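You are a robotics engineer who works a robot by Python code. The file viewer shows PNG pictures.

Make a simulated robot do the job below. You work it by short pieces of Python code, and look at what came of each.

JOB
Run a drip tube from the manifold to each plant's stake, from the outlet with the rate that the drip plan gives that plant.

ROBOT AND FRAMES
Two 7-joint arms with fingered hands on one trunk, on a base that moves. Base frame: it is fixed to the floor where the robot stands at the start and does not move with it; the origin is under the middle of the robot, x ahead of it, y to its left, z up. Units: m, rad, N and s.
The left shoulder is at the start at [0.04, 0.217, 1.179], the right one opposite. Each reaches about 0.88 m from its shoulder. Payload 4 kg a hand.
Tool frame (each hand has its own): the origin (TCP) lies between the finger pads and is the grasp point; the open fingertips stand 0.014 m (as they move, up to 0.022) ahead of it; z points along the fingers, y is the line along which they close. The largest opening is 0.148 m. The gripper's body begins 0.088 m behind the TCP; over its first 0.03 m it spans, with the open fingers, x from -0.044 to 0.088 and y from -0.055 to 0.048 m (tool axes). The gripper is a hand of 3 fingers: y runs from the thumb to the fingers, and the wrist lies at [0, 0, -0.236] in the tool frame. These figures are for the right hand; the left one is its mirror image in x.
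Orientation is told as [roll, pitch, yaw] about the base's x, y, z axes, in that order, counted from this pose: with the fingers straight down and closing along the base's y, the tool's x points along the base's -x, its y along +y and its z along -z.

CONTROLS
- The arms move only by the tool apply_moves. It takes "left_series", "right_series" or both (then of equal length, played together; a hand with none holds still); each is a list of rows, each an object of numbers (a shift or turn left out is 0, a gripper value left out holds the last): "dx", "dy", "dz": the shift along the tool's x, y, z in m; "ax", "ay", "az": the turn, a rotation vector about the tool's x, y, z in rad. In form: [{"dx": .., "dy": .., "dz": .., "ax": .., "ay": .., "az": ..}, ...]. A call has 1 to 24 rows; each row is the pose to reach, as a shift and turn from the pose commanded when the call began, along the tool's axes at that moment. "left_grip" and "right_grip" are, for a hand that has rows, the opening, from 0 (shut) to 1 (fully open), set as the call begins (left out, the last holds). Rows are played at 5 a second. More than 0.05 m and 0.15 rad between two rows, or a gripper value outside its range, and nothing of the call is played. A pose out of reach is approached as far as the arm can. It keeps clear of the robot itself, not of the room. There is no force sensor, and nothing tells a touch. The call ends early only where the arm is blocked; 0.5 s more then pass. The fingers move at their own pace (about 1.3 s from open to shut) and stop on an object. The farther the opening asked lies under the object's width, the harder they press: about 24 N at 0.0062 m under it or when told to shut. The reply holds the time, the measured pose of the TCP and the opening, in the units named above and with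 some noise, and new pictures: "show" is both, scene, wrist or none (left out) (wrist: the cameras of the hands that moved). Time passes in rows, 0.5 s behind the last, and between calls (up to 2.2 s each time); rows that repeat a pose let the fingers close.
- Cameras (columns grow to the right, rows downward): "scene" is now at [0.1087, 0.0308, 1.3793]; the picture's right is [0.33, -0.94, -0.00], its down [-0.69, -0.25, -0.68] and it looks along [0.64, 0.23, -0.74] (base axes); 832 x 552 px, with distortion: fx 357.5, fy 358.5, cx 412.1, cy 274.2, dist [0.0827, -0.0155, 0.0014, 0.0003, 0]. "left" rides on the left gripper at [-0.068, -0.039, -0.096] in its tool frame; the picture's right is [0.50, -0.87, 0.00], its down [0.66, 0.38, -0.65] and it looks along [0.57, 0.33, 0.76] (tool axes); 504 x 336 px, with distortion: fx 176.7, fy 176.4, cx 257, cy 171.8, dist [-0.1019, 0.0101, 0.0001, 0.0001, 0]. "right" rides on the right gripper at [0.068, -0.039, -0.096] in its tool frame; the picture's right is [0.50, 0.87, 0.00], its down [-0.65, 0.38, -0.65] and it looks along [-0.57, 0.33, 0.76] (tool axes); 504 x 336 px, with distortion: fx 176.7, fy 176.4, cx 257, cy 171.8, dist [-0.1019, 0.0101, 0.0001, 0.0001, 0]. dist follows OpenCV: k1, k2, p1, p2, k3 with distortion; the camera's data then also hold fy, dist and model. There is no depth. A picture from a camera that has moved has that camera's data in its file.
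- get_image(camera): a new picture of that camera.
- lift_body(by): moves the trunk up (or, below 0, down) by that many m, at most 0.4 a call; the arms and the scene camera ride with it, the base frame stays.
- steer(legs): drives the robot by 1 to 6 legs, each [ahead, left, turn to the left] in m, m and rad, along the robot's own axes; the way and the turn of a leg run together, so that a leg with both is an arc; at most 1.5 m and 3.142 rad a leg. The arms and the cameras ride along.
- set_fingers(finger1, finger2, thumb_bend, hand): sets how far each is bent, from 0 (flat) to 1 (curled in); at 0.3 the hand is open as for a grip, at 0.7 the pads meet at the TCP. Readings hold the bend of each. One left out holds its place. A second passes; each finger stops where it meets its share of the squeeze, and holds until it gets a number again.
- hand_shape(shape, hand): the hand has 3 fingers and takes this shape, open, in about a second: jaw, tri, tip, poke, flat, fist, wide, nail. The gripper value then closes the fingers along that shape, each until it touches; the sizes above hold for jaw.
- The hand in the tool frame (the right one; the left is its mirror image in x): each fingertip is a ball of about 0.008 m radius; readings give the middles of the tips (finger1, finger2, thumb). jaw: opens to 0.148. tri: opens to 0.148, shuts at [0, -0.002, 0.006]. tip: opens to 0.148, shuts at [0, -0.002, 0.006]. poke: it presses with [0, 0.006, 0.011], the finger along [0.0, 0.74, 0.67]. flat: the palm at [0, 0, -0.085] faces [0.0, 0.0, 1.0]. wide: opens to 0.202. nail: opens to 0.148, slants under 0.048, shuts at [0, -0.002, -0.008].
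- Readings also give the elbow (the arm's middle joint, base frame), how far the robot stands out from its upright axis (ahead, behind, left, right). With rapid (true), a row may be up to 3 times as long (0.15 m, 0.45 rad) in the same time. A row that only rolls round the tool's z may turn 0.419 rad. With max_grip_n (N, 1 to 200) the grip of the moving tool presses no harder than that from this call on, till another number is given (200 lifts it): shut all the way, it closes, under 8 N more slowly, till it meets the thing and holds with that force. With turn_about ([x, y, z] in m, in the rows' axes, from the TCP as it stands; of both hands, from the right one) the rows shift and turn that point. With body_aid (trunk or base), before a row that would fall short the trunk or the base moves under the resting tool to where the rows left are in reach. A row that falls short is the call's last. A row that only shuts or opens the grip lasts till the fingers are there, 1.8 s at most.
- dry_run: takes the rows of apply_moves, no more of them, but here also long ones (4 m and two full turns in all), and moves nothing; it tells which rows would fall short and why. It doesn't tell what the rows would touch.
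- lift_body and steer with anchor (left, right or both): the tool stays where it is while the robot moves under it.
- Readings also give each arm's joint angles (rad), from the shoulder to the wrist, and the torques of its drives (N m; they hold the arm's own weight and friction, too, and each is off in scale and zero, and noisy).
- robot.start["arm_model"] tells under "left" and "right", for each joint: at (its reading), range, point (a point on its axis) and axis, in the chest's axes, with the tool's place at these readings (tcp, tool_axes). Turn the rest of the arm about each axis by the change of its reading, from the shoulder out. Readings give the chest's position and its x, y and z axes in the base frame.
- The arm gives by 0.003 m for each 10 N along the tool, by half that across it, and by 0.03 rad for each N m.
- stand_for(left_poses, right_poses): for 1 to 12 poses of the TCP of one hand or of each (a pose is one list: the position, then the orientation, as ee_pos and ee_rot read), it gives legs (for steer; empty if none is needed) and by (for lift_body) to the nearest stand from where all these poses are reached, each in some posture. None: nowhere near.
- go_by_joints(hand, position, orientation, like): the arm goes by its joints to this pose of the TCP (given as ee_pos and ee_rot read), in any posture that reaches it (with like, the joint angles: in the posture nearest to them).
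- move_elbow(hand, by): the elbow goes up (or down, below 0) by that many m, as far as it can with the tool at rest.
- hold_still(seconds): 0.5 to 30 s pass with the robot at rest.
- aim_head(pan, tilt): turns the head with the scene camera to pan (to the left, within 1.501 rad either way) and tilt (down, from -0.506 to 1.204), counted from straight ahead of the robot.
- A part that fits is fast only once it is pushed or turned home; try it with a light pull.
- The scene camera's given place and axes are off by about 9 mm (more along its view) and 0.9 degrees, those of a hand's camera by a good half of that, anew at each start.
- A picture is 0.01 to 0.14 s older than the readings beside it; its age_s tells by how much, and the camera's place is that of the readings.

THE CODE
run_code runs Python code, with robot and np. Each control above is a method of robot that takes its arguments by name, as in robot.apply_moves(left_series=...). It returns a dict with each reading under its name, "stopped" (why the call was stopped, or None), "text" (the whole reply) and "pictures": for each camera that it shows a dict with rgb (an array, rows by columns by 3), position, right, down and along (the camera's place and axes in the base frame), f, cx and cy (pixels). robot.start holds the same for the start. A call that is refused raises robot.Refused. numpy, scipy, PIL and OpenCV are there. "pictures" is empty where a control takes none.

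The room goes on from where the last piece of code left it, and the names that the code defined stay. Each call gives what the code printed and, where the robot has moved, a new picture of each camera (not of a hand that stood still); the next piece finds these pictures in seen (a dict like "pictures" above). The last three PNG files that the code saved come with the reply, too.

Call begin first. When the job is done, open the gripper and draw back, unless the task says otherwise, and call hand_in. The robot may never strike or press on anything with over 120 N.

Request:
begin()

```text
The code runs in /workdir/runs/start0.
t: 0.0
left_ee_pos: [0.3626, 0.2728, 1.1164]
left_ee_rot: [-0.001, 0.002, 0.0]
left_gripper_width: 0.1478
left_shape: jaw
left_bend: [0.3, 0.3, 0.3]
left_fingertips: [[-0.0708, 0.0404, 0.0061], [0.0718, 0.0409, 0.006], [0.0005, -0.082, 0.0065]]
left_joint angles: [2.019, 1.016, -1.497, 2.155, -1.941, 2.274, -1.19]
left_joint torques: [10.86, -4.71, 5.39, -2.34, -0.12, -0.04, 0.09]
left_elbow: [0.2334, 0.5089, 1.2754]
right_ee_pos: [0.3749, -0.071, 1.0937]
right_ee_rot: [0.001, 0.002, 0.001]
right_gripper_width: 0.1477
right_shape: jaw
right_bend: [0.3, 0.3, 0.3]
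right_fingertips: [[0.0712, 0.0413, 0.0063], [-0.0708, 0.0405, 0.0061], [-0.0002, -0.082, 0.0059]]
right_joint angles: [1.758, 0.424, -1.264, 2.054, -2.075, 2.299, 2.429]
right_joint torques: [15.4, 0.34, 6.33, -2.6, 0.06, 0.0, 0.07]
right_elbow: [0.3749, -0.3408, 1.2548]
trunk travel left (down, up): [-0.35, 0.156]
robot x, y, heading: [0.0001, 0.0022, 0.0]
stands out: [0.459, 0.276, 0.578, 0.407]
chest position: [0.0054, 0.0024, 1.1783]
chest axes: [[1.0, 0.0, -0.0041], [0.0, 1.0, -0.001], [0.0041, 0.001, 1.0]]
head pan, tilt: [0.34, 0.824]
at 0 s; pictures: scene, right, left
```

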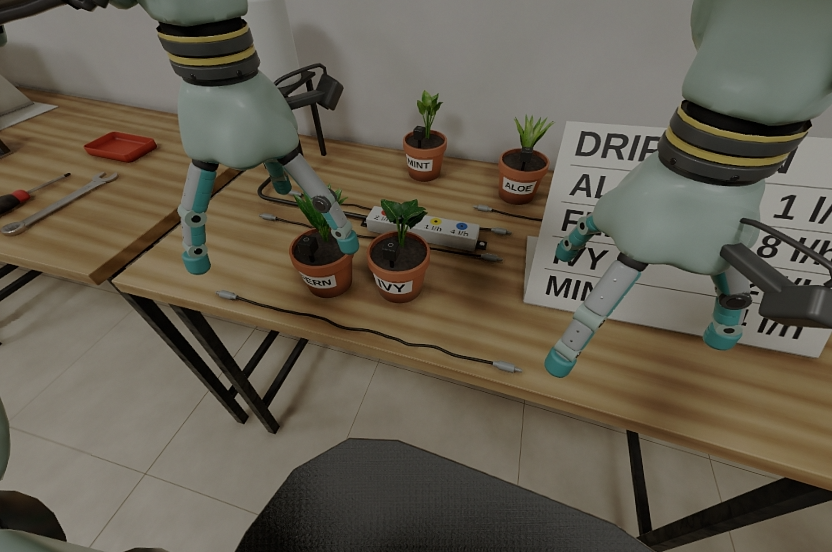

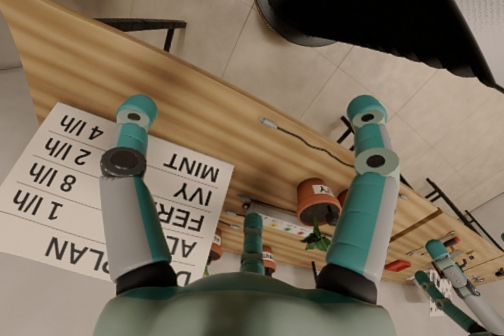

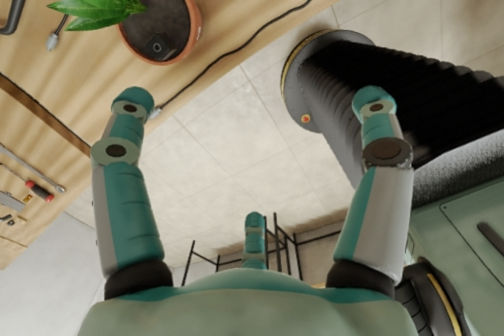

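```python
import numpy as np, cv2, json
from PIL import Image
print(robot.start.keys())
print({k:v for k,v in robot.start.items() if k not in ('pictures','text')})
for c,p in robot.start['pictures'].items():
    print(c,{k:v for k,v in p.items() if k!='rgb'})
def crop(p,x0,y0,x1,y1,s,name):
    im=p['rgb'][y0:y1,x0:x1]
    im=cv2.resize(im,None,fx=s,fy=s,interpolation=cv2.INTER_CUBIC)
    Image.fromarray(im).save(name)
crop(robot.start['pictures']['scene'],200,70,600,400,3,'a.png')
```

```text
dict_keys(['stopped', 'text', 't', 'left_ee_pos', 'left_ee_rot', 'left_gripper_width', 'left_shape', 'left_bend', 'left_fingertips', 'left_joint angles', 'left_joint torques', 'left_elbow', 'right_ee_pos', 'right_ee_rot', 'right_gripper_width', 'right_shape', 'right_bend', 'right_fingertips', 'right_joint angles', 'right_joint torques', 'right_elbow', 'trunk travel left (down, up)', 'robot x, y, heading', 'stands out', 'chest position', 'chest axes', 'head pan, tilt', 'pictures', 'arm_model'])
{'stopped': None, 't': 0.0, 'left_ee_pos': [0.3626, 0.2728, 1.1164], 'left_ee_rot': [-0.001, 0.002, 0.0], 'left_gripper_width': 0.1478, 'left_shape': 'jaw', 'left_bend': [0.3, 0.3, 0.3], 'left_fingertips': [[-0.0708, 0.0404, 0.0061], [0.0718, 0.0409, 0.006], [0.0005, -0.082, 0.0065]], 'left_joint angles': [2.019, 1.016, -1.497, 2.155, -1.941, 2.274, -1.19], 'left_joint torques': [10.86, -4.71, 5.39, -2.34, -0.12, -0.04, 0.09], 'left_elbow': [0.2334, 0.5089, 1.2754], 'right_ee_pos': [0.3749, -0.071, 1.0937], 'right_ee_rot': [0.001, 0.002, 0.001], 'right_gripper_width': 0.1477, 'right_shape': 'jaw', 'right_bend': [0.3, 0.3, 0.3], 'right_fingertips': [[0.0712, 0.0413, 0.0063], [-0.0708, 0.0405, 0.0061], [-0.0002, -0.082, 0.0059]], 'right_joint angles': [1.758, 0.424, -1.264, 2.054, -2.075, 2.299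, 2.429], 'right_joint torques': [15.4, 0.34, 6.33, -2.6, 0.06, 0.0, 0.07], 'right_elbow': [0.3749, -0.3408, 1.2548], 'trunk travel left (down, up)': [-0.35, 0.156], 'robot x, y, heading': [0.0001, 0.0022, 0.0], 'stands out': [0.459, 0.276, 0.578, 0.407], 'chest position': [0.0054, 0.0024, 1.1783], 'chest axes': [[1.0, 0.0, -0.0041], [0.0, 1.0, -0.001], [0.0041, 0.001, 1.0]], 'head pan, tilt': [0.34, 0.824], 'arm_model': {'left': {'at': [2.019, 1.01578, -1.49697, 2.15531, -1.94063, 2.27416, -1.19119], 'range': [[-1.15192, 2.96706], [-0.40143, 2.56563], [-2.56563, 2.56563], [0.03491, 2.51327], [-2.86234, 2.86234], [-2.86234, 2.86234], [-3.00197, 3.00197]], 'point': [[0.0352, 0.1453, 0.0011], [0.0352, 0.2154, 0.0012], [0.0872, 0.3085, 0.0265], [0.2303, 0.5099, 0.0987], [0.2851, 0.4418, 0.1327], [0.3508, 0.2704, 0.1773], [0.3512, 0.2705, 0.1223]], 'axis': [[0.0, -1.0, -0.001], [-0.437, -0.0009, 0.8995], [-0.474, -0.8497, -0.2311], [0.4921, -0.038, -0.8697], [-0.3474, 0.9075, -0.2362], [0.3167, 0.8036, 0.504], [-0.008, -0.0015, 1.0]], 'slides': [False, False, False, False, False, False, False], 'tcp': [0.3527, 0.2708, -0.0583], 'tool_axes': [[-1.0, -0.0003, -0.008], [-0.0003, 1.0, 0.0015], [0.008, 0.0015, -1.0]]}, 'right': {'at': [1.7579, 0.42412, -1.26432, 2.05355, -2.07502, 2.29842, 2.42932], 'range': [[-1.15192, 2.96706], [-0.40143, 2.56563], [-2.56563, 2.56563], [0.03491, 2.51327], [-2.86234, 2.86234], [-2.86234, 2.86234], [-3.00197, 3.00197]], 'point': [[0.0352, -0.1476, 0.0008], [0.0352, -0.2177, 0.0008], [0.1333, -0.2628, 0.0197], [0.3719, -0.342, 0.075], [0.3892, -0.2555, 0.1069], [0.3656, -0.074, 0.1539], [0.3659, -0.074, 0.0989]], 'axis': [[0.0, -1.0, -0.001], [0.19, 0.001, -0.9818], [0.8948, -0.4117, 0.1727], [-0.303, -0.2758, 0.9122], [-0.125, 0.9604, 0.2489], [-0.6521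, 0.5665, -0.5039], [0.0068, 0.0013, -1.0]], 'slides': [False, False, False, False, False, False, False], 'tcp': [0.3672, -0.0737, -0.0817], 'tool_axes': [[-1.0, -0.0001, -0.0068], [-0.0001, 1.0, 0.0013], [0.0068, 0.0013, -1.0]]}}}
scene {'position': array([0.1087, 0.0308, 1.3793]), 'right': array([ 3.336e-01, -9.427e-01, -4.000e-04]), 'down': array([-0.6947, -0.2456, -0.6761]), 'along': array([ 0.6372,  0.2258, -0.7369]), 'f': 357.5, 'cx': 412.1, 'cy': 274.2, 'fy': 358.5, 'dist': array([ 0.0827, -0.0155,  0.0014,  0.0003,  0.    ]), 'model': 'radial', 'age_s': 0.099}
right {'position': array([ 0.3086, -0.1107,  1.1895]), 'right': array([-5.016e-01,  8.651e-01, -4.000e-04]), 'down': array([0.6548, 0.3799, 0.6534]), 'along': array([ 0.5654,  0.3274, -0.757 ]), 'f': 176.7, 'cx': 257.0, 'cy': 171.8, 'fy': 176.4, 'dist': array([-1.019e-01,  1.010e-02,  1.000e-04,  1.000e-04,  0.000e+00]), 'model': 'radial', 'age_s': 0.128}
left {'position': array([0.4282, 0.2327, 1.2112]), 'right': array([-4.995e-01, -8.663e-01, -1.000e-04]), 'down': array([-0.6564,  0.3784,  0.6526]), 'along': array([-0.5654,  0.326 , -0.7576]), 'f': 176.7, 'cx': 257.0, 'cy': 171.8, 'fy': 176.4, 'dist': array([-1.019e-01,  1.010e-02,  1.000e-04,  1.000e-04,  0.000e+00]), 'model': 'radial', 'age_s': 0.105}
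at 0 s; pictures: a.png
```

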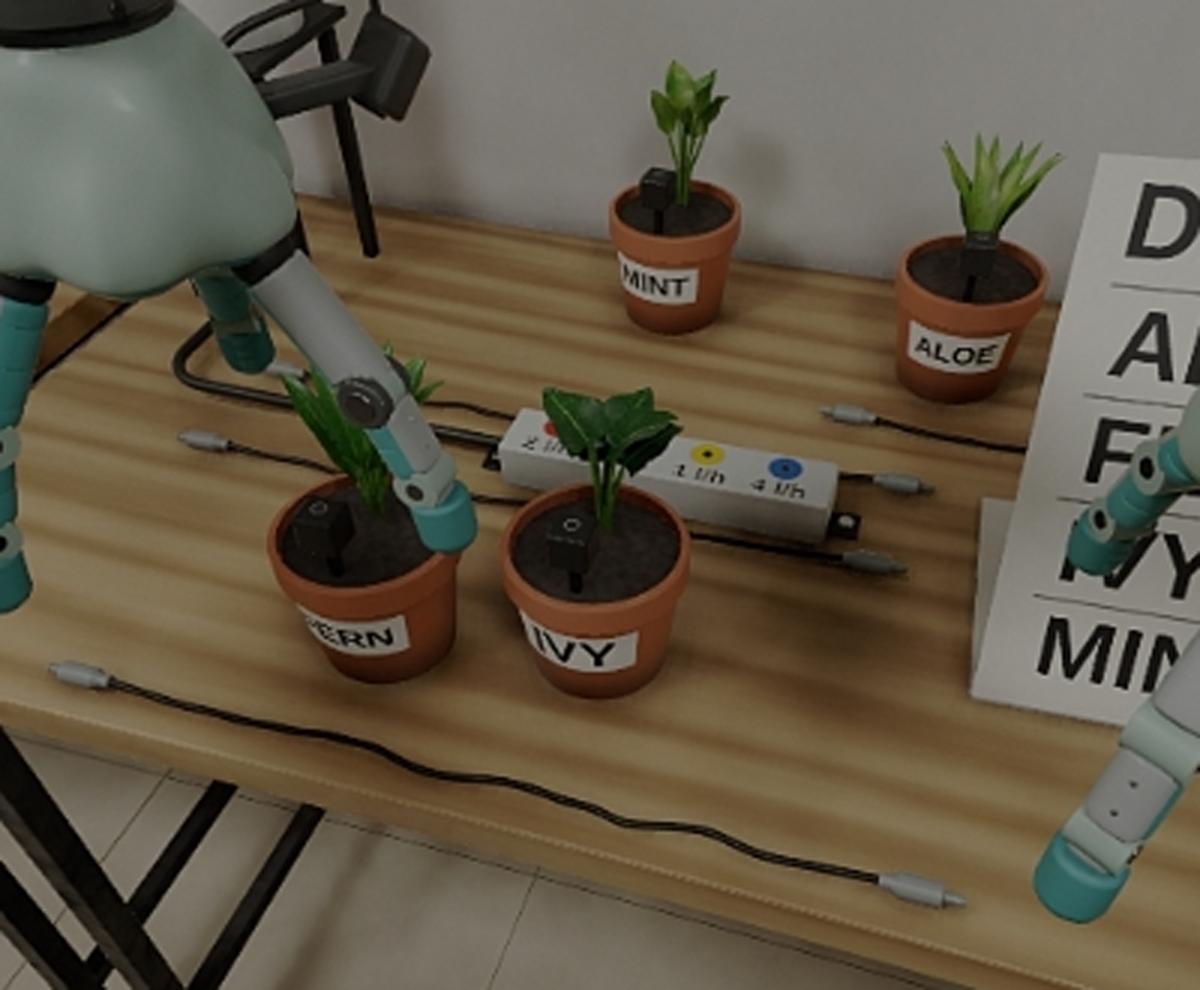

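```python
from scipy.spatial.transform import Rotation as Rot
import pickle, os
R0=np.diag([-1.,1,-1])
def rpy2R(r): return Rot.from_euler('xyz',r).as_matrix()@R0
def R2rpy(R): return Rot.from_matrix(R@R0.T).as_euler('xyz')
def Kof(p): return np.array([[p['f'],0,p['cx']],[0,p.get('fy',p['f']),p['cy']],[0,0,1.]])
def camR(p):
    M=np.array([p['right'],p['down'],p['along']],float).T
    u,s,vt=np.linalg.svd(M); return u@vt
def ray(p,u,v):
    xy=cv2.undistortPointsIter(np.array([[[u,v]]],float),Kof(p),np.array(p['dist'],float),None,None,(3,50,1e-9))[0,0]
    d=camR(p)@np.array([xy[0],xy[1],1.]); return np.array(p['position'],float),d/np.linalg.norm(d)
def onz(p,u,v,z):
    o,d=ray(p,u,v); return o+d*(z-o[2])/d[2]
def proj(p,X):
    X=np.atleast_2d(np.array(X,float)); Xc=(X-p['position'])@camR(p)
    uv,_=cv2.projectPoints(Xc,np.zeros(3),np.zeros(3),Kof(p),np.array(p['dist'],float)); return uv[:,0,:].squeeze()
def tri(obs):
    A=np.zeros((3,3));b=np.zeros(3)
    for p,u,v in obs:
        o,d=ray(p,u,v); M=np.eye(3)-np.outer(d,d); A+=M;b+=M@o
    X=np.linalg.solve(A,b)
    return X,[np.round(proj(p,X)-[u,v],1) for p,u,v in obs]
S=robot.start['pictures']
np.set_printoptions(precision=4,suppress=True,linewidth=150)
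print(tri([(S['scene'],508,367),(S['right'],268,123)]))
print(tri([(S['scene'],227,295),(S['left'],155,112)]))
print(tri([(S['scene'],306,239.5),(S['left'],157,46)]))
print(tri([(S['scene'],566,121),(S['right'],200,285)]))
print(tri([(S['scene'],524,301),(S['right'],235,165)]))
```

```text
(array([ 0.4273, -0.0167,  0.8592]), [array([-0.8, -3.3]), array([ 0. , -2.6])])
(array([0.4158, 0.5195, 0.8234]), [array([2.7, 1. ]), array([-1.3,  1.7])])
(array([0.4755, 0.3441, 0.9733]), [array([3.1, 0.5]), array([-1.7,  3.9])])
(array([ 0.7734, -0.0046,  1.0806]), [array([-6.9,  8.3]), array([-4.6,  5.9])])
(array([ 0.5608, -0.025 ,  0.8626]), [array([-0. ,  0.2]), array([-0. ,  0.1])])
at 0 s; pictures: none, as the robot has not moved
```

```python
ST={'r':robot.start}
def upd(r):
    ST['r']=r
    if r.get('stopped'): print('STOPPED:',r['stopped'])
    return r
def pose(h):
    r=ST['r']; return np.array(r[h+'_ee_pos']),rpy2R(r[h+'_ee_rot'])
def mkrows(p0,Ra,wps,step=0.035,astep=0.11):
    rows=[];pp,RR=p0,Ra
    for p1,R1 in wps:
        p1=np.array(p1,float)
        if R1 is None: R1=RR
        rv=Rot.from_matrix(RR.T@R1).as_rotvec()
        n=max(1,int(np.ceil(max(np.linalg.norm(p1-pp)/step,np.linalg.norm(rv)/astep))))
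        for i in range(1,n+1):
            rows.append((pp+(p1-pp)*i/n,RR@Rot.from_rotvec(rv*i/n).as_matrix()))
        pp,RR=p1,R1
    return rows
def rel(p0,Ra,p,R):
    d=Ra.T@(p-p0);a=Rot.from_matrix(Ra.T@R).as_rotvec()
    return dict(dx=float(d[0]),dy=float(d[1]),dz=float(d[2]),ax=float(a[0]),ay=float(a[1]),az=float(a[2]))
def path(h,wps,step=0.035,astep=0.11,grip=None,show=None,**kw):
    p0,Ra=pose(h)
    rows=mkrows(p0,Ra,wps,step,astep)
    r=None
    while rows:
        ch,rows=rows[:24],rows[24:]
        a={h+'_series':[rel(p0,Ra,p,R) for p,R in ch]}
        if grip is not None: a[h+'_grip']=grip
        if show and not rows: a['show']=show
        r=upd(robot.apply_moves(**a,**kw))
        if r['stopped']: break
        p0,Ra=ch[-1]
    p,R=pose(h); pt,Rt=ch[-1]
    e=np.linalg.norm(p-pt); ea=np.linalg.norm(Rot.from_matrix(R.T@Rt).as_rotvec())
    if e>0.003 or ea>0.03: print('POSE ERR',h,p-pt,ea)
    return r
def move(h,p,R=None,**kw): return path(h,[(p,R)],**kw)
def dry(h,wps):
    p0,Ra=pose(h)
    return robot.dry_run(**{h+'_series':[rel(p0,Ra,np.array(p,float),R) for p,R in wps]})['text']
def stat(h=None):
    r=ST['r']
    for k in r:
        if k in('text','pictures','arm_model'): continue
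        if h and (k.startswith('left' if h=='right' else 'right')): continue
        print(k,r[k])
def snap(c):
    r=robot.get_image(camera=c)
    return r['pictures'][c]
def save(p,name,box=None,s=1,gain=1.0):
    im=p['rgb']
    if box: im=im[box[1]:box[3],box[0]:box[2]]
    if gain!=1: im=np.clip(255*(im/255.)**(1/gain),0,255).astype(np.uint8)
    if s!=1: im=cv2.resize(im,None,fx=s,fy=s,interpolation=cv2.INTER_CUBIC)
    Image.fromarray(im).save(name)
print(dry('left',[([0.3,0.55,1.25],R0)]))
print(dry('right',[([0.3,-0.35,1.25],R0)]))
r=move('left',[0.3,0.55,1.22],R0)
r=move('right',[0.3,-0.35,1.22],R0)
print(r['text'])
```

```text
left hand would fall short: row 1 (row 1: joint 1, 6 at its end (1 is at the shoulder); short by 0.079 m and 0.0 rad; another posture of the arm reaches the last pose; with body_aid the robot looks for a place from which the rows are in reach)
left fingertips at the last pose, as now bent (base frame): [[0.368, 0.59, 1.245], [0.226, 0.59, 1.245], [0.297, 0.467, 1.245]]
every row is in reach
right fingertips at the last pose, as now bent (base frame): [[0.228, -0.31, 1.244], [0.37, -0.311, 1.245], [0.299, -0.434, 1.245]]
POSE ERR left [ 0.0145 -0.0601 -0.0223] 0.003605550859438728
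t: 5.2
left_ee_pos: [0.3153, 0.4892, 1.1988]
left_ee_rot: [-0.002, 0.003, 0.0]
left_gripper_width: 0.1478
left_shape: jaw
left_bend: [0.3, 0.3, 0.3]
left_fingertips: [[-0.0708, 0.0404, 0.0061], [0.0718, 0.0409, 0.006], [0.0005, -0.082, 0.0065]]
left_joint angles: [2.962, 1.295, -2.367, 1.756, -2.466, 2.885, -2.463]
left_joint torques: [6.38, -15.68, 5.02, -1.64, -0.15, 0.07, 0.04]
left_elbow: [0.0819, 0.5623, 1.2928]
right_ee_pos: [0.301, -0.3511, 1.2193]
right_ee_rot: [0.003, -0.002, -0.001]
right_gripper_width: 0.1477
right_shape: jaw
right_bend: [0.3, 0.3, 0.3]
right_fingertips: [[0.0712, 0.0413, 0.0063], [-0.0708, 0.0405, 0.0061], [-0.0002, -0.082, 0.0059]]
right_joint angles: [2.571, 1.159, -1.792, 2.012, -2.019, 2.686, 1.403]
right_joint torques: [6.74, -9.29, 5.0, -3.79, 0.11, -0.09, 0.15]
right_elbow: [0.1409, -0.5409, 1.3214]
right joints allow a turn about the tool's z of: [1.571, -4.538]
trunk travel left (down, up): [-0.35, 0.156]
robot x, y, heading: [0.0001, 0.0022, 0.0]
stands out: [0.409, 0.276, 0.633, 0.61]
chest position: [0.0026, 0.0005, 1.1782]
chest axes: [[1.0, -0.0001, -0.0029], [0.0001, 1.0, -0.0006], [0.0029, 0.0006, 1.0]]
head pan, tilt: [0.34, 0.824]
at 5 s; pictures: scene, right, left
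```

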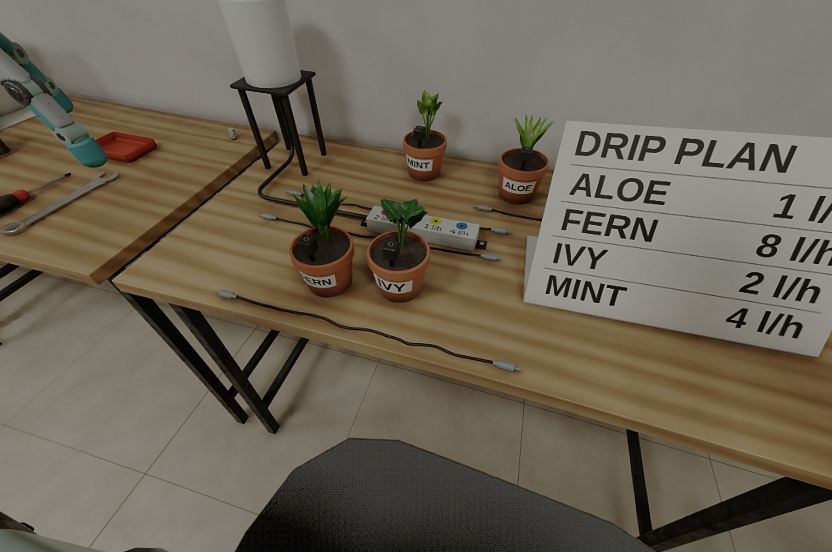

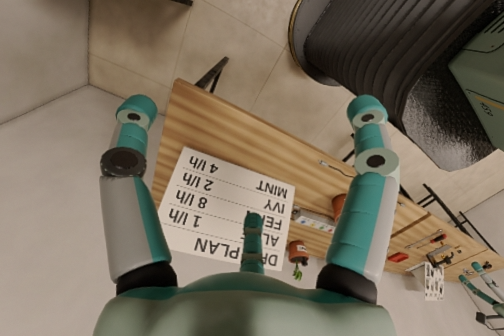

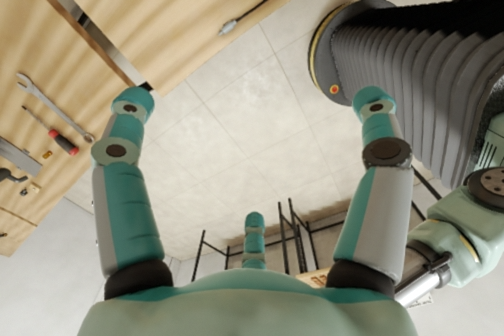

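```python
s0=seen['scene']
for n,(u,v) in dict(Al=(227,295),Ar=(508,367),Bl=(268,217),Br=(491,258),Cl=(295,194),Cr=(501,231),Dl=(484,208),boardL=(524,301),boardR=(820,356),edge1=(112,283),edge2=(832,470),back=(470,159),tank=(323,155),tank2=(268,168),tank3=(305,175)).items():
    print(n,onz(s0,u,v,0.855))
for n,(u,v,z) in dict(fern=(306,239.5,.96),ivy=(390,245,.96),mint=(419,129,.96),aloe=(527,149,.96),y=(436,221,.89),b=(462,226,.89),r=(384,213,.89)).items():
    print(n,onz(s0,u,v,z))
r=upd(robot.lift_body(by=0.12))
r=upd(robot.aim_head(pan=0.25,tilt=0.8))
s1=r['pictures']['scene']
save(s1,'a.png',(200,130,620,420),3,1.4)
```

```text
Al [0.3976 0.4974 0.855 ]
Ar [ 0.4233 -0.0196  0.855 ]
Bl [0.6187 0.5625 0.855 ]
Br [0.6582 0.0525 0.855 ]
Cl [0.7179 0.5536 0.855 ]
Cr [0.7496 0.0482 0.855 ]
Dl [0.8195 0.101  0.855 ]
boardL [ 0.5667 -0.0261  0.855 ]
boardR [ 0.6107 -0.4609  0.855 ]
edge1 [0.3544 0.7114 0.855 ]
edge2 [ 0.4241 -0.4149  0.855 ]
back [1.0252 0.1841 0.855 ]
tank [0.9066 0.5797 0.855 ]
tank2 [0.7955 0.6824 0.855 ]
tank3 [0.8005 0.5744 0.855 ]
fern [0.4856 0.3594 0.96  ]
ivy [0.5214 0.2173 0.96  ]
mint [0.9376 0.3061 0.96  ]
aloe [0.9238 0.0405 0.96  ]
y [0.6936 0.1836 0.89  ]
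b [0.6958 0.127  0.89  ]
r [0.6818 0.2993 0.89  ]
at 8 s; pictures: scene, right, left, a.png
```

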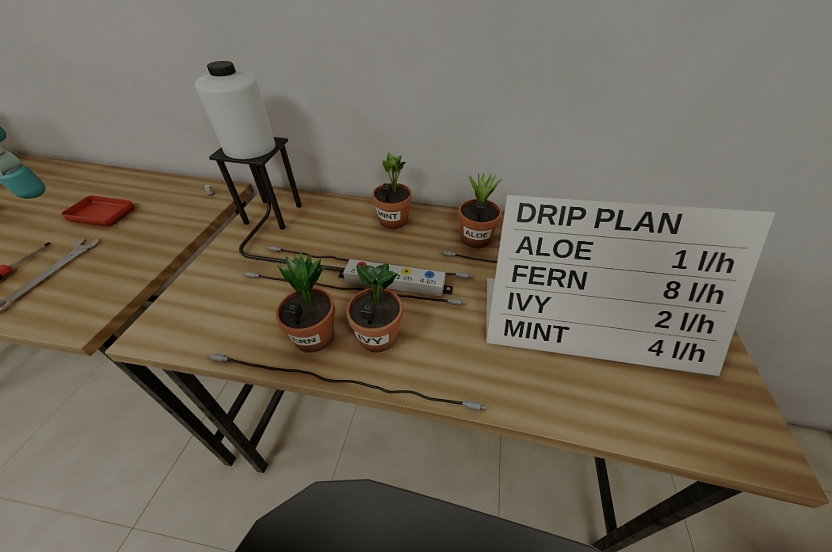

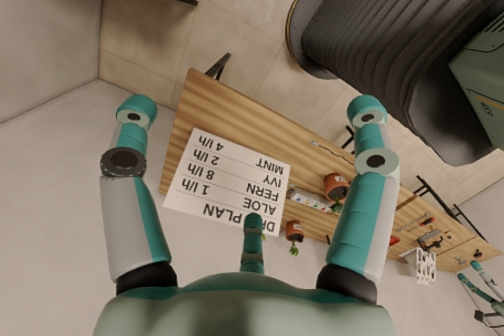

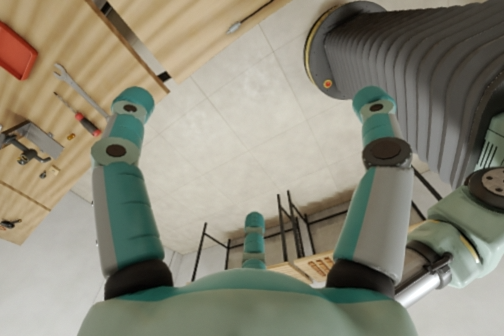

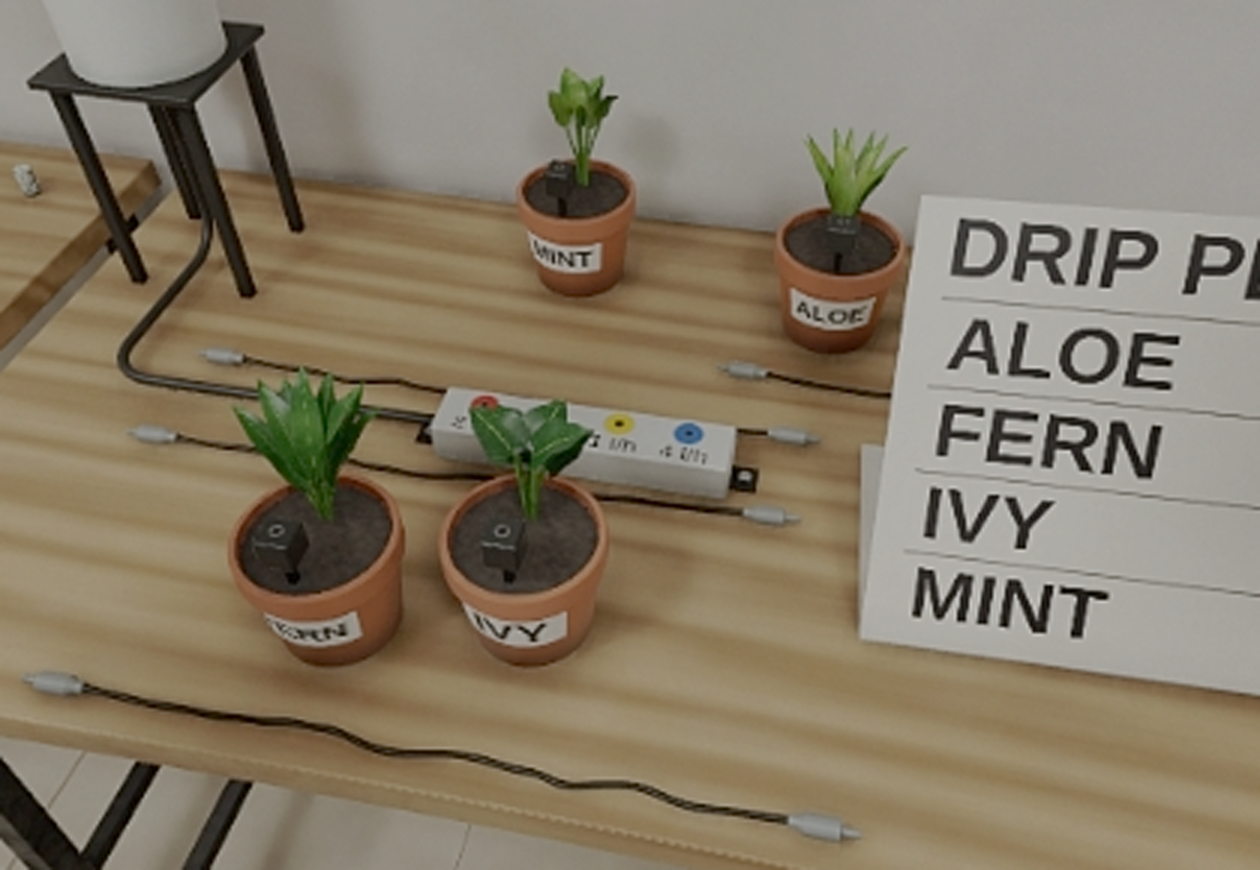

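```python
import time,datetime
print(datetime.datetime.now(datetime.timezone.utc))
r=upd(robot.lift_body(by=-0.1))
print(dry('right',[([0.42,-0.03,1.05],R0),([0.42,-0.03,0.93],R0)]))
r=path('right',[([0.40,-0.05,1.1],R0),([0.42,-0.03,1.0],R0)])
pa=snap('right')
r=path('right',[([0.42,-0.03,0.91],R0)])
pb=snap('right')
save(pa,'a.png',None,2); save(pb,'b.png',None,2)
stat('right')
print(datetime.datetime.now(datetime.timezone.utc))
```

```text
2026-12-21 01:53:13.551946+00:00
every row is in reach
right fingertips at the last pose, as now bent (base frame): [[0.347, 0.011, 0.924], [0.489, 0.011, 0.924], [0.418, -0.112, 0.924]]
stopped None
t 15.3
right_ee_pos [0.422, -0.0317, 0.9098]
right_ee_rot [0.004, 0.003, 0.0]
right_gripper_width 0.1477
right_shape jaw
right_bend [0.3, 0.3, 0.3]
right_fingertips [[0.0712, 0.0413, 0.0063], [-0.0708, 0.0405, 0.0061], [-0.0002, -0.082, 0.0059]]
right_joint angles [1.513, 0.344, -1.667, 1.929, -2.215, 1.78, 2.608]
right_joint torques [16.2, 0.97, 7.11, -0.76, 0.17, -0.1, -0.02]
right_elbow [0.3931, -0.3104, 1.1758]
right joints allow a turn about the tool's z of [0.873, -5.76]
trunk travel left (down, up) [-0.37, 0.136]
robot x, y, heading [0.0001, 0.0022, 0.0]
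stands out [0.504, 0.276, 0.635, 0.368]
chest position [0.0051, 0.0032, 1.1974]
chest axes [[1.0, 0.0, -0.0037], [0.0, 1.0, -0.0018], [0.0037, 0.0018, 1.0]]
head pan, tilt [0.248, 0.801]
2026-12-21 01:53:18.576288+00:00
at 15 s; pictures: scene, right, left, a.png, b.png
```

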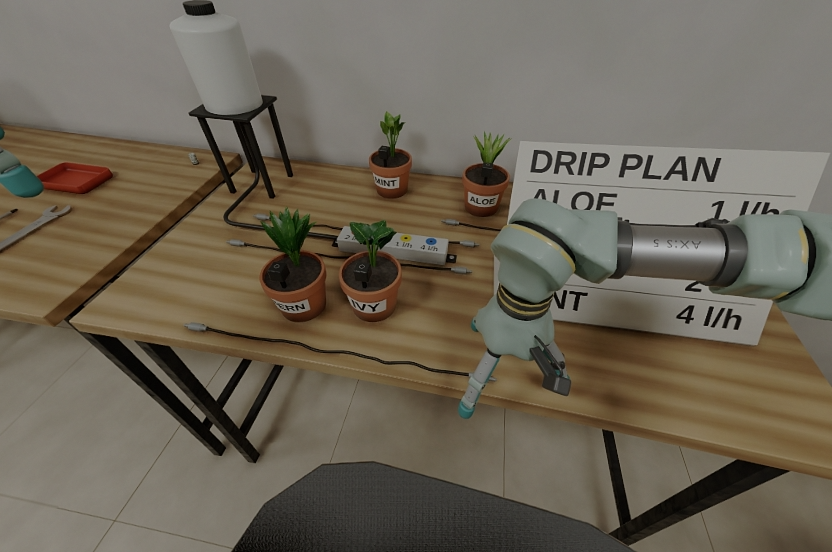

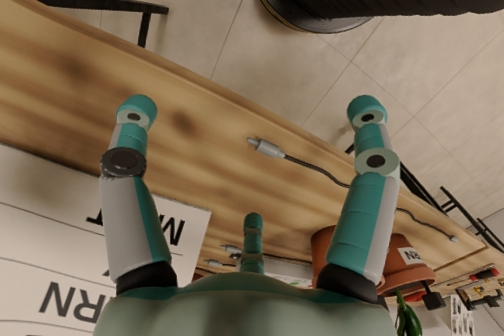

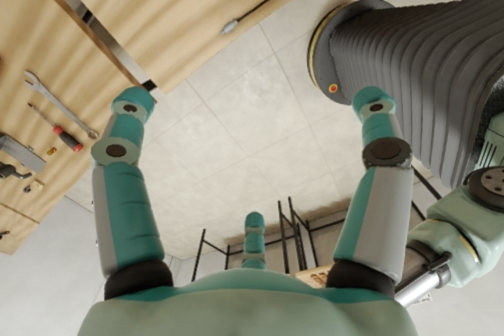

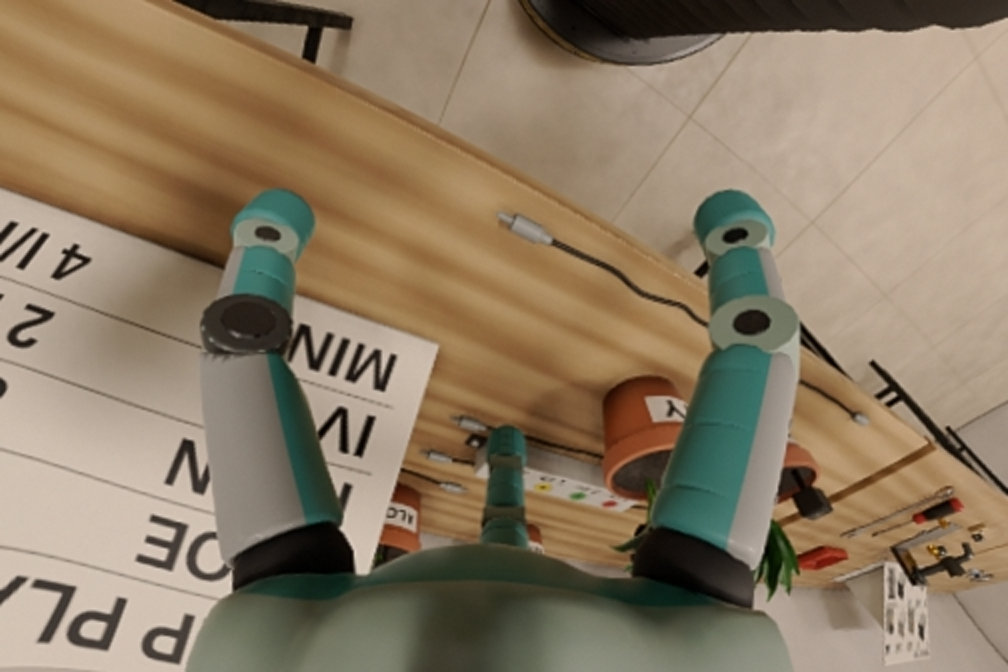

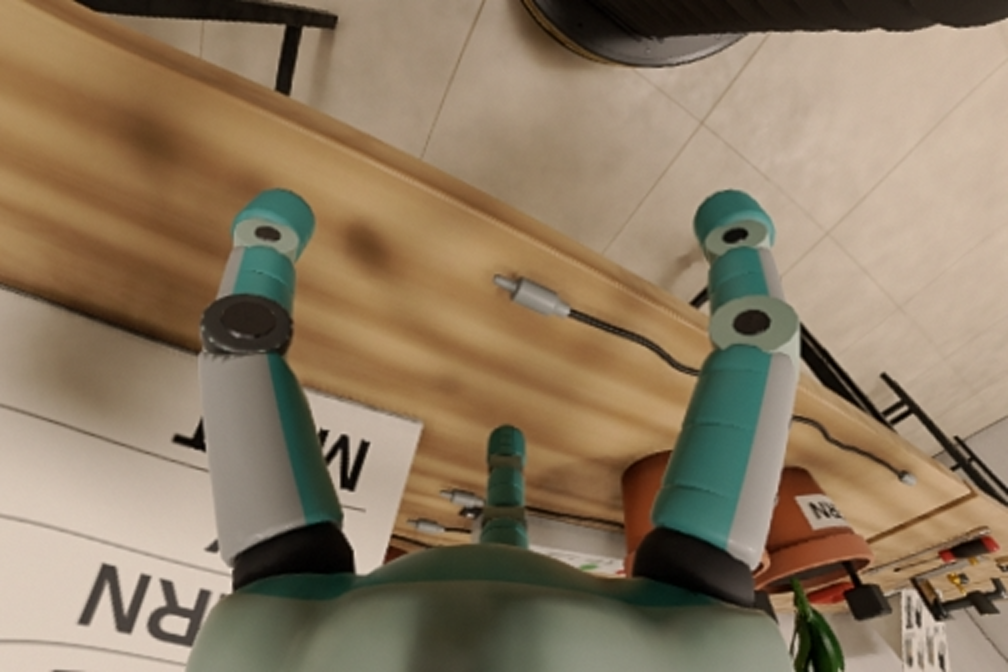

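```python
r=path('right',[([0.42,-0.07,0.91],R0)])
pc=snap('right')
r=path('right',[([0.44,0.03,0.91],R0)])
pd=snap('right')
def zoom(p,c,half=30,s=10,gain=1.0,grid=True):
    u,v=int(round(c[0])),int(round(c[1]))
    H,W=p['rgb'].shape[:2]
    pad=cv2.copyMakeBorder(p['rgb'],half*2,half*2,half*2,half*2,cv2.BORDER_CONSTANT)
    im=pad[v+half:v+3*half,u+half:u+3*half]
    if gain!=1: im=np.clip(255*(im/255.)**(1/gain),0,255).astype(np.uint8)
    im=cv2.resize(im,None,fx=s,fy=s,interpolation=cv2.INTER_CUBIC).copy()
    if grid:
        for a in range((u-half)//10*10+10,u+half,10):
            x=int((a-(u-half)+.5)*s); cv2.line(im,(x,0),(x,8),(255,255,0),1); cv2.putText(im,str(a),(x-12,20),0,0.4,(255,255,0),1)
        for a in range((v-half)//10*10+10,v+half,10):
            y=int((a-(v-half)+.5)*s); cv2.line(im,(0,y),(8,y),(255,255,0),1); cv2.putText(im,str(a),(10,y+4),0,0.4,(255,255,0),1)
    return im,(u-half,v-half,s)
def mosaic(ims,name,cols=2):
    h=max(i.shape[0] for i in ims);w=max(i.shape[1] for i in ims)
    rows=(len(ims)+cols-1)//cols
    M=np.zeros((rows*h,cols*w,3),np.uint8)
    for k,i in enumerate(ims): M[k//cols*h:k//cols*h+i.shape[0],k%cols*w:k%cols*w+i.shape[1]]=i
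    Image.fromarray(M).save(name)
X=[0.425,-0.018,0.858]
zs=[zoom(p,proj(p,X)) for p in (pa,pb,pc,pd)]
print([z[1] for z in zs])
mosaic([z[0] for z in zs],'a.png')
```

```text
[(233, 77, 10), (238, 111, 10), (267, 130, 10), (185, 64, 10)]
at 17 s; pictures: scene, right, a.png
```

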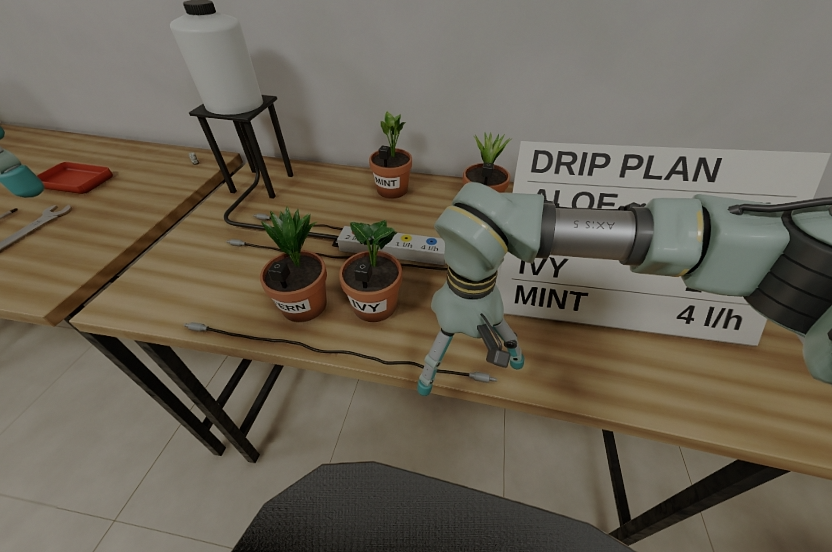

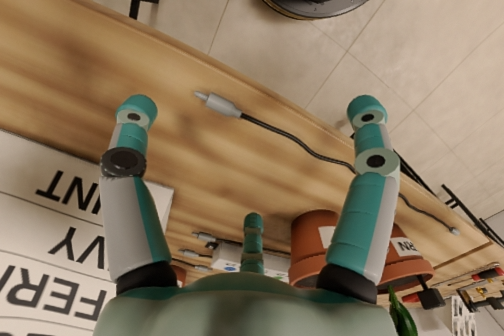

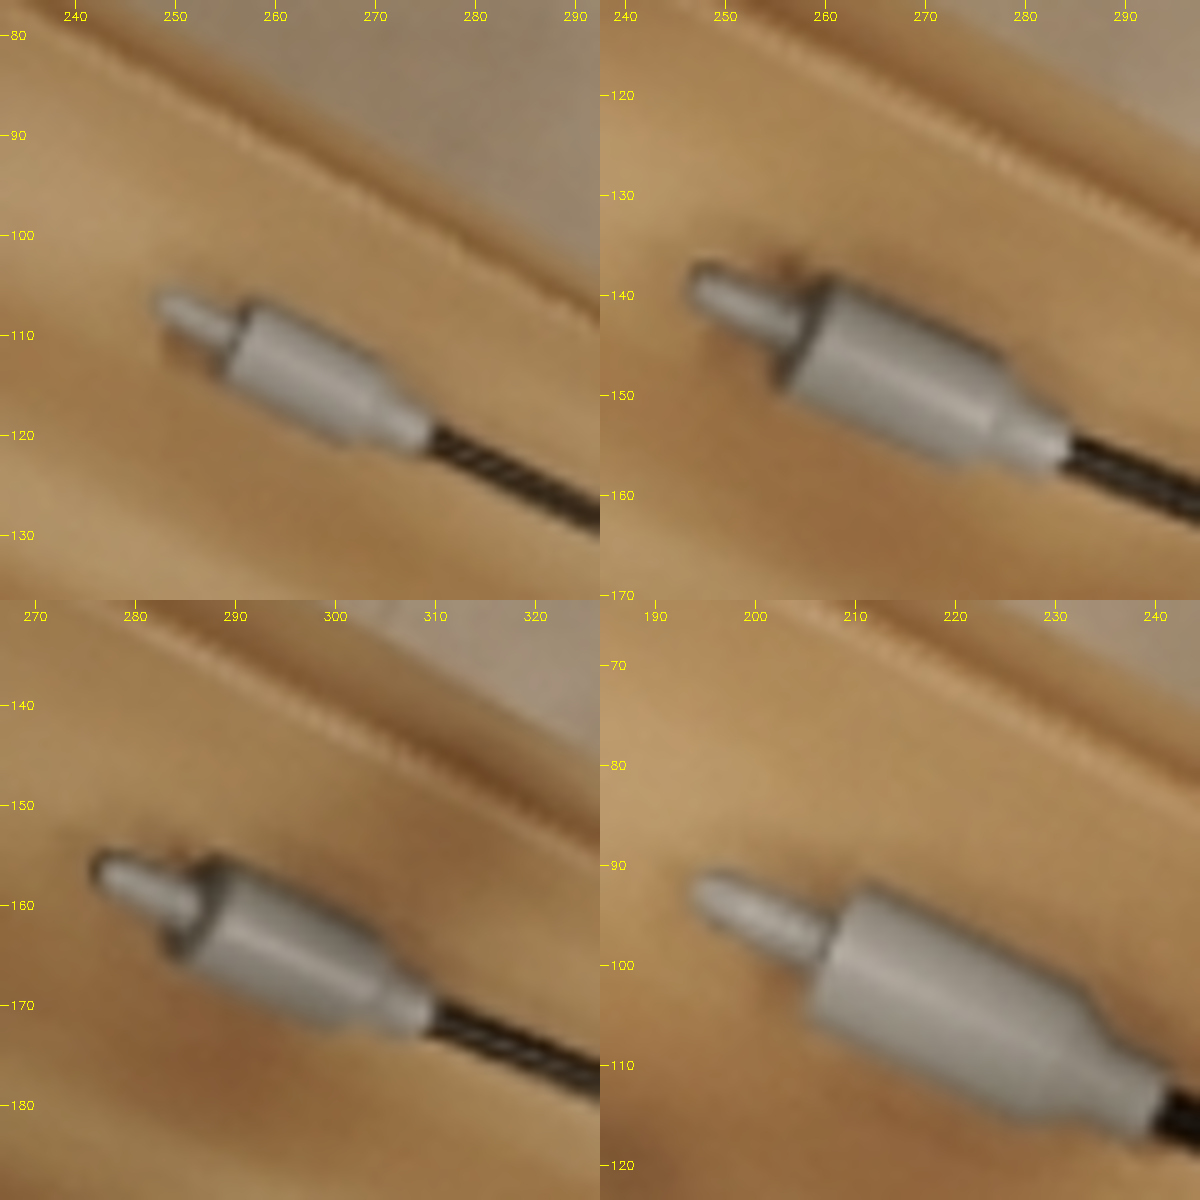

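```python
tip=tri([(pa,247.8,106),(pb,246.5,138.3),(pc,275.8,156),(pd,193.8,92)])
tail=tri([(pa,275.5,120.3),(pb,284.2,155.6),(pc,309.7,171),(pd,240.5,115)])
sh=tri([(pa,255.7,110),(pb,257,143.2),(pc,286,160.3),(pd,208.3,98.7)])
be=tri([(pa,269,117),(pb,275.5,152),(pc,302.5,167.5),(pd,231,109.5)])
for a in(tip,sh,be,tail):print(a)
print(np.linalg.norm(tip[0]-sh[0]),np.linalg.norm(sh[0]-be[0]),np.linalg.norm(be[0]-tail[0]))
# diameters
for (a,b) in [((212,91.7),(205.3,104.7)),((197.2,90.3),(195,95.5))]:
    print(np.linalg.norm(onz(pd,*a,sh[0][2])-onz(pd,*b,sh[0][2])))
r=path('right',[([0.42,-0.03,0.97],R0)])
ims=[]
for g in (0.5,0.25,0.1,0.0):
    r=upd(robot.apply_moves(right_series=[{}]*4,right_grip=g,show='wrist'))
    print(g,r['right_gripper_width'],r['right_bend'],r['right_fingertips'])
    ims.append(r['pictures']['right']['rgb'])
mosaic(ims,'a.png')
```

```text
(array([ 0.4364, -0.0353,  0.8495]), [array([-0.1, -0. ]), array([-0. , -0.4]), array([ 0.5, -0.3]), array([-0.5,  0.9])])
(array([ 0.4363, -0.0224,  0.8486]), [array([0. , 0.1]), array([ 0.7, -0.4]), array([ 0. , -0.3]), array([-0.9,  0.8])])
(array([ 0.435 , -0.0003,  0.8497]), [array([ 0.2, -0.1]), array([ 0.7, -0.7]), array([-0.2,  0.1]), array([-0.8,  0.9])])
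(array([0.4343, 0.0099, 0.8507]), [array([-0.2, -0.2]), array([ 0.3, -0.3]), array([0. , 0.2]), array([-0. ,  0.5])])
0.013001550866771117 0.022091113874708194 0.010342238116349779
0.013871744403678743
0.005274944792366814
0.5 0.0731 [0.5, 0.5, 0.5] [[0.0378, 0.0218, 0.006], [-0.0382, 0.0221, 0.0058], [0.0002, -0.0447, 0.0053]]
0.25 0.0355 [0.6, 0.6, 0.6] [[0.0229, 0.0124, 0.0064], [-0.0235, 0.0131, 0.0063], [-0.0001, -0.0269, 0.0056]]
0.1 0.014 [0.66, 0.66, 0.66] [[0.0135, 0.0071, 0.0055], [-0.0128, 0.0071, 0.0059], [-0.0001, -0.0149, 0.0062]]
0.0 0.0001 [0.7, 0.7, 0.7] [[0.0047, 0.004, 0.0065], [-0.0063, 0.0049, 0.0059], [0.0006, -0.0041, 0.0059]]
at 26 s; pictures: scene, right, a.png
```

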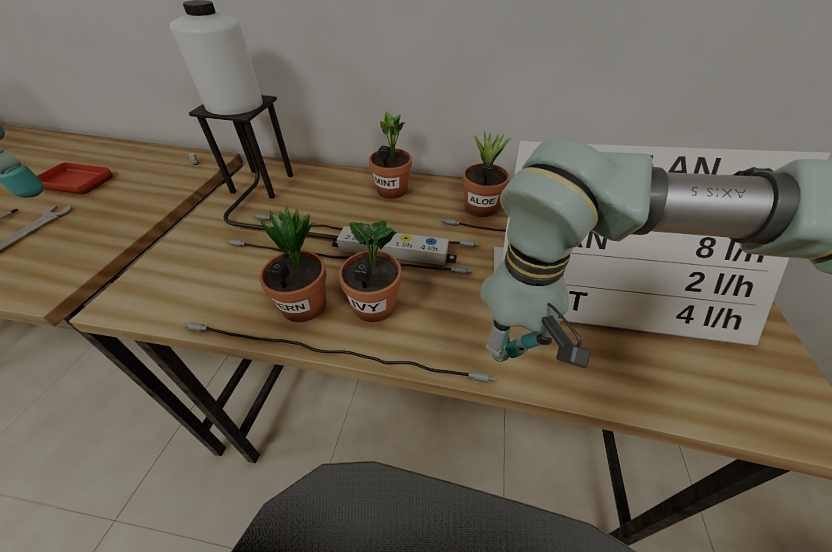

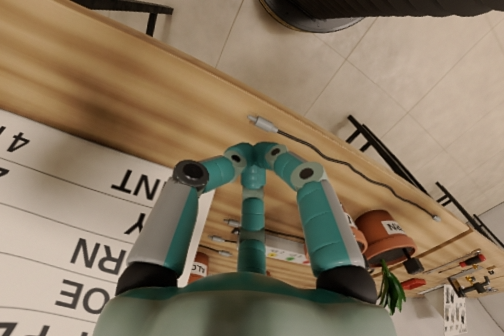

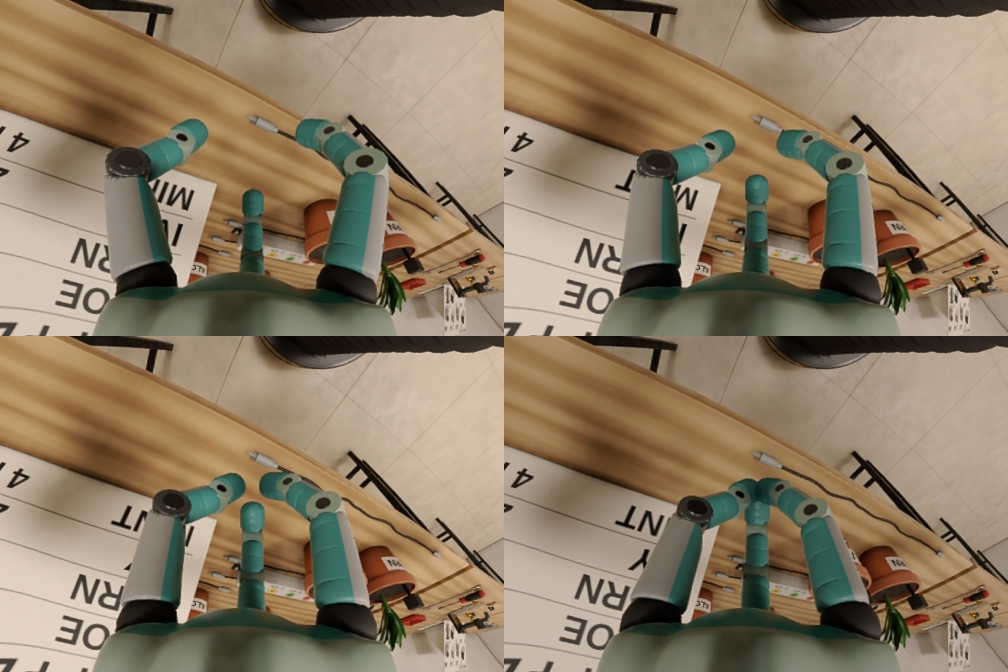

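```python
ims=[]
for f,t in [(0.62,0.0),(0.62,0.15),(0.62,0.7),(0.62,0.8),(0.62,0.9),(0.62,1.0)]:
    r=upd(robot.set_fingers(finger1=f,finger2=f,thumb_bend=t,hand='right'))
    r=upd(robot.hold_still(seconds=0.5))
    print(f,t,r['right_gripper_width'],r['right_bend'],r['right_fingertips'])
    ims.append(snap('right')['rgb'])
mosaic(ims,'a.png',3)
r=upd(robot.hand_shape(shape='nail',hand='right'))
ims=[]
for g in (0.3,0.2,0.1,0.0):
    r=upd(robot.apply_moves(right_series=[{}]*4,right_grip=g,show='wrist'))
    print(g,r['right_gripper_width'],r['right_bend'],r['right_fingertips'])
    ims.append(r['pictures']['right']['rgb'])
mosaic(ims,'b.png')
r=upd(robot.hand_shape(shape='jaw',hand='right'))
```

```text
0.62 0.0 0.1104 [0.62, 0.62, 0.27] [[0.0188, 0.0113, 0.0062], [-0.0191, 0.0104, 0.0058], [0.0002, -0.1113, -0.0136]]
0.62 0.15 0.1022 [0.62, 0.62, 0.2] [[0.0188, 0.0113, 0.0062], [-0.0191, 0.0104, 0.0058], [0.0008, -0.1039, -0.0063]]
0.62 0.7 0.0121 [0.62, 0.62, 0.7] [[0.0188, 0.0113, 0.0062], [-0.0191, 0.0104, 0.0058], [-0.0003, -0.0079, 0.0063]]
0.62 0.8 0.0124 [0.62, 0.62, 0.84] [[0.0188, 0.0113, 0.0062], [-0.0191, 0.0104, 0.0058], [0.0001, 0.0128, -0.0139]]
0.62 0.9 0.0199 [0.62, 0.62, 0.92] [[0.0188, 0.0113, 0.0062], [-0.0191, 0.0104, 0.0058], [0.0003, 0.0218, -0.0207]]
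0.62 1.0 0.0366 [0.62, 0.62, 1.0] [[0.0188, 0.0113, 0.0062], [-0.0191, 0.0104, 0.0058], [-0.0001, 0.0284, -0.0376]]
0.3 0.043 [0.62, 0.62, 0.51] [[0.026, 0.0146, -0.0085], [-0.0259, 0.0149, -0.0078], [0.0004, -0.0306, -0.0084]]
0.2 0.0295 [0.67, 0.67, 0.55] [[0.0202, 0.0115, -0.0085], [-0.02, 0.0122, -0.0077], [-0.0001, -0.0222, -0.0075]]
0.1 0.015 [0.72, 0.72, 0.6] [[0.0128, 0.007, -0.0085], [-0.0129, 0.0071, -0.0096], [-0.0003, -0.0144, -0.0081]]
0.0 0.0 [0.75, 0.75, 0.83] [[0.005, 0.0039, -0.0076], [-0.0045, 0.0041, -0.0081], [0.0002, -0.0051, -0.0088]]
at 47 s; pictures: scene, right, a.png, b.png
```

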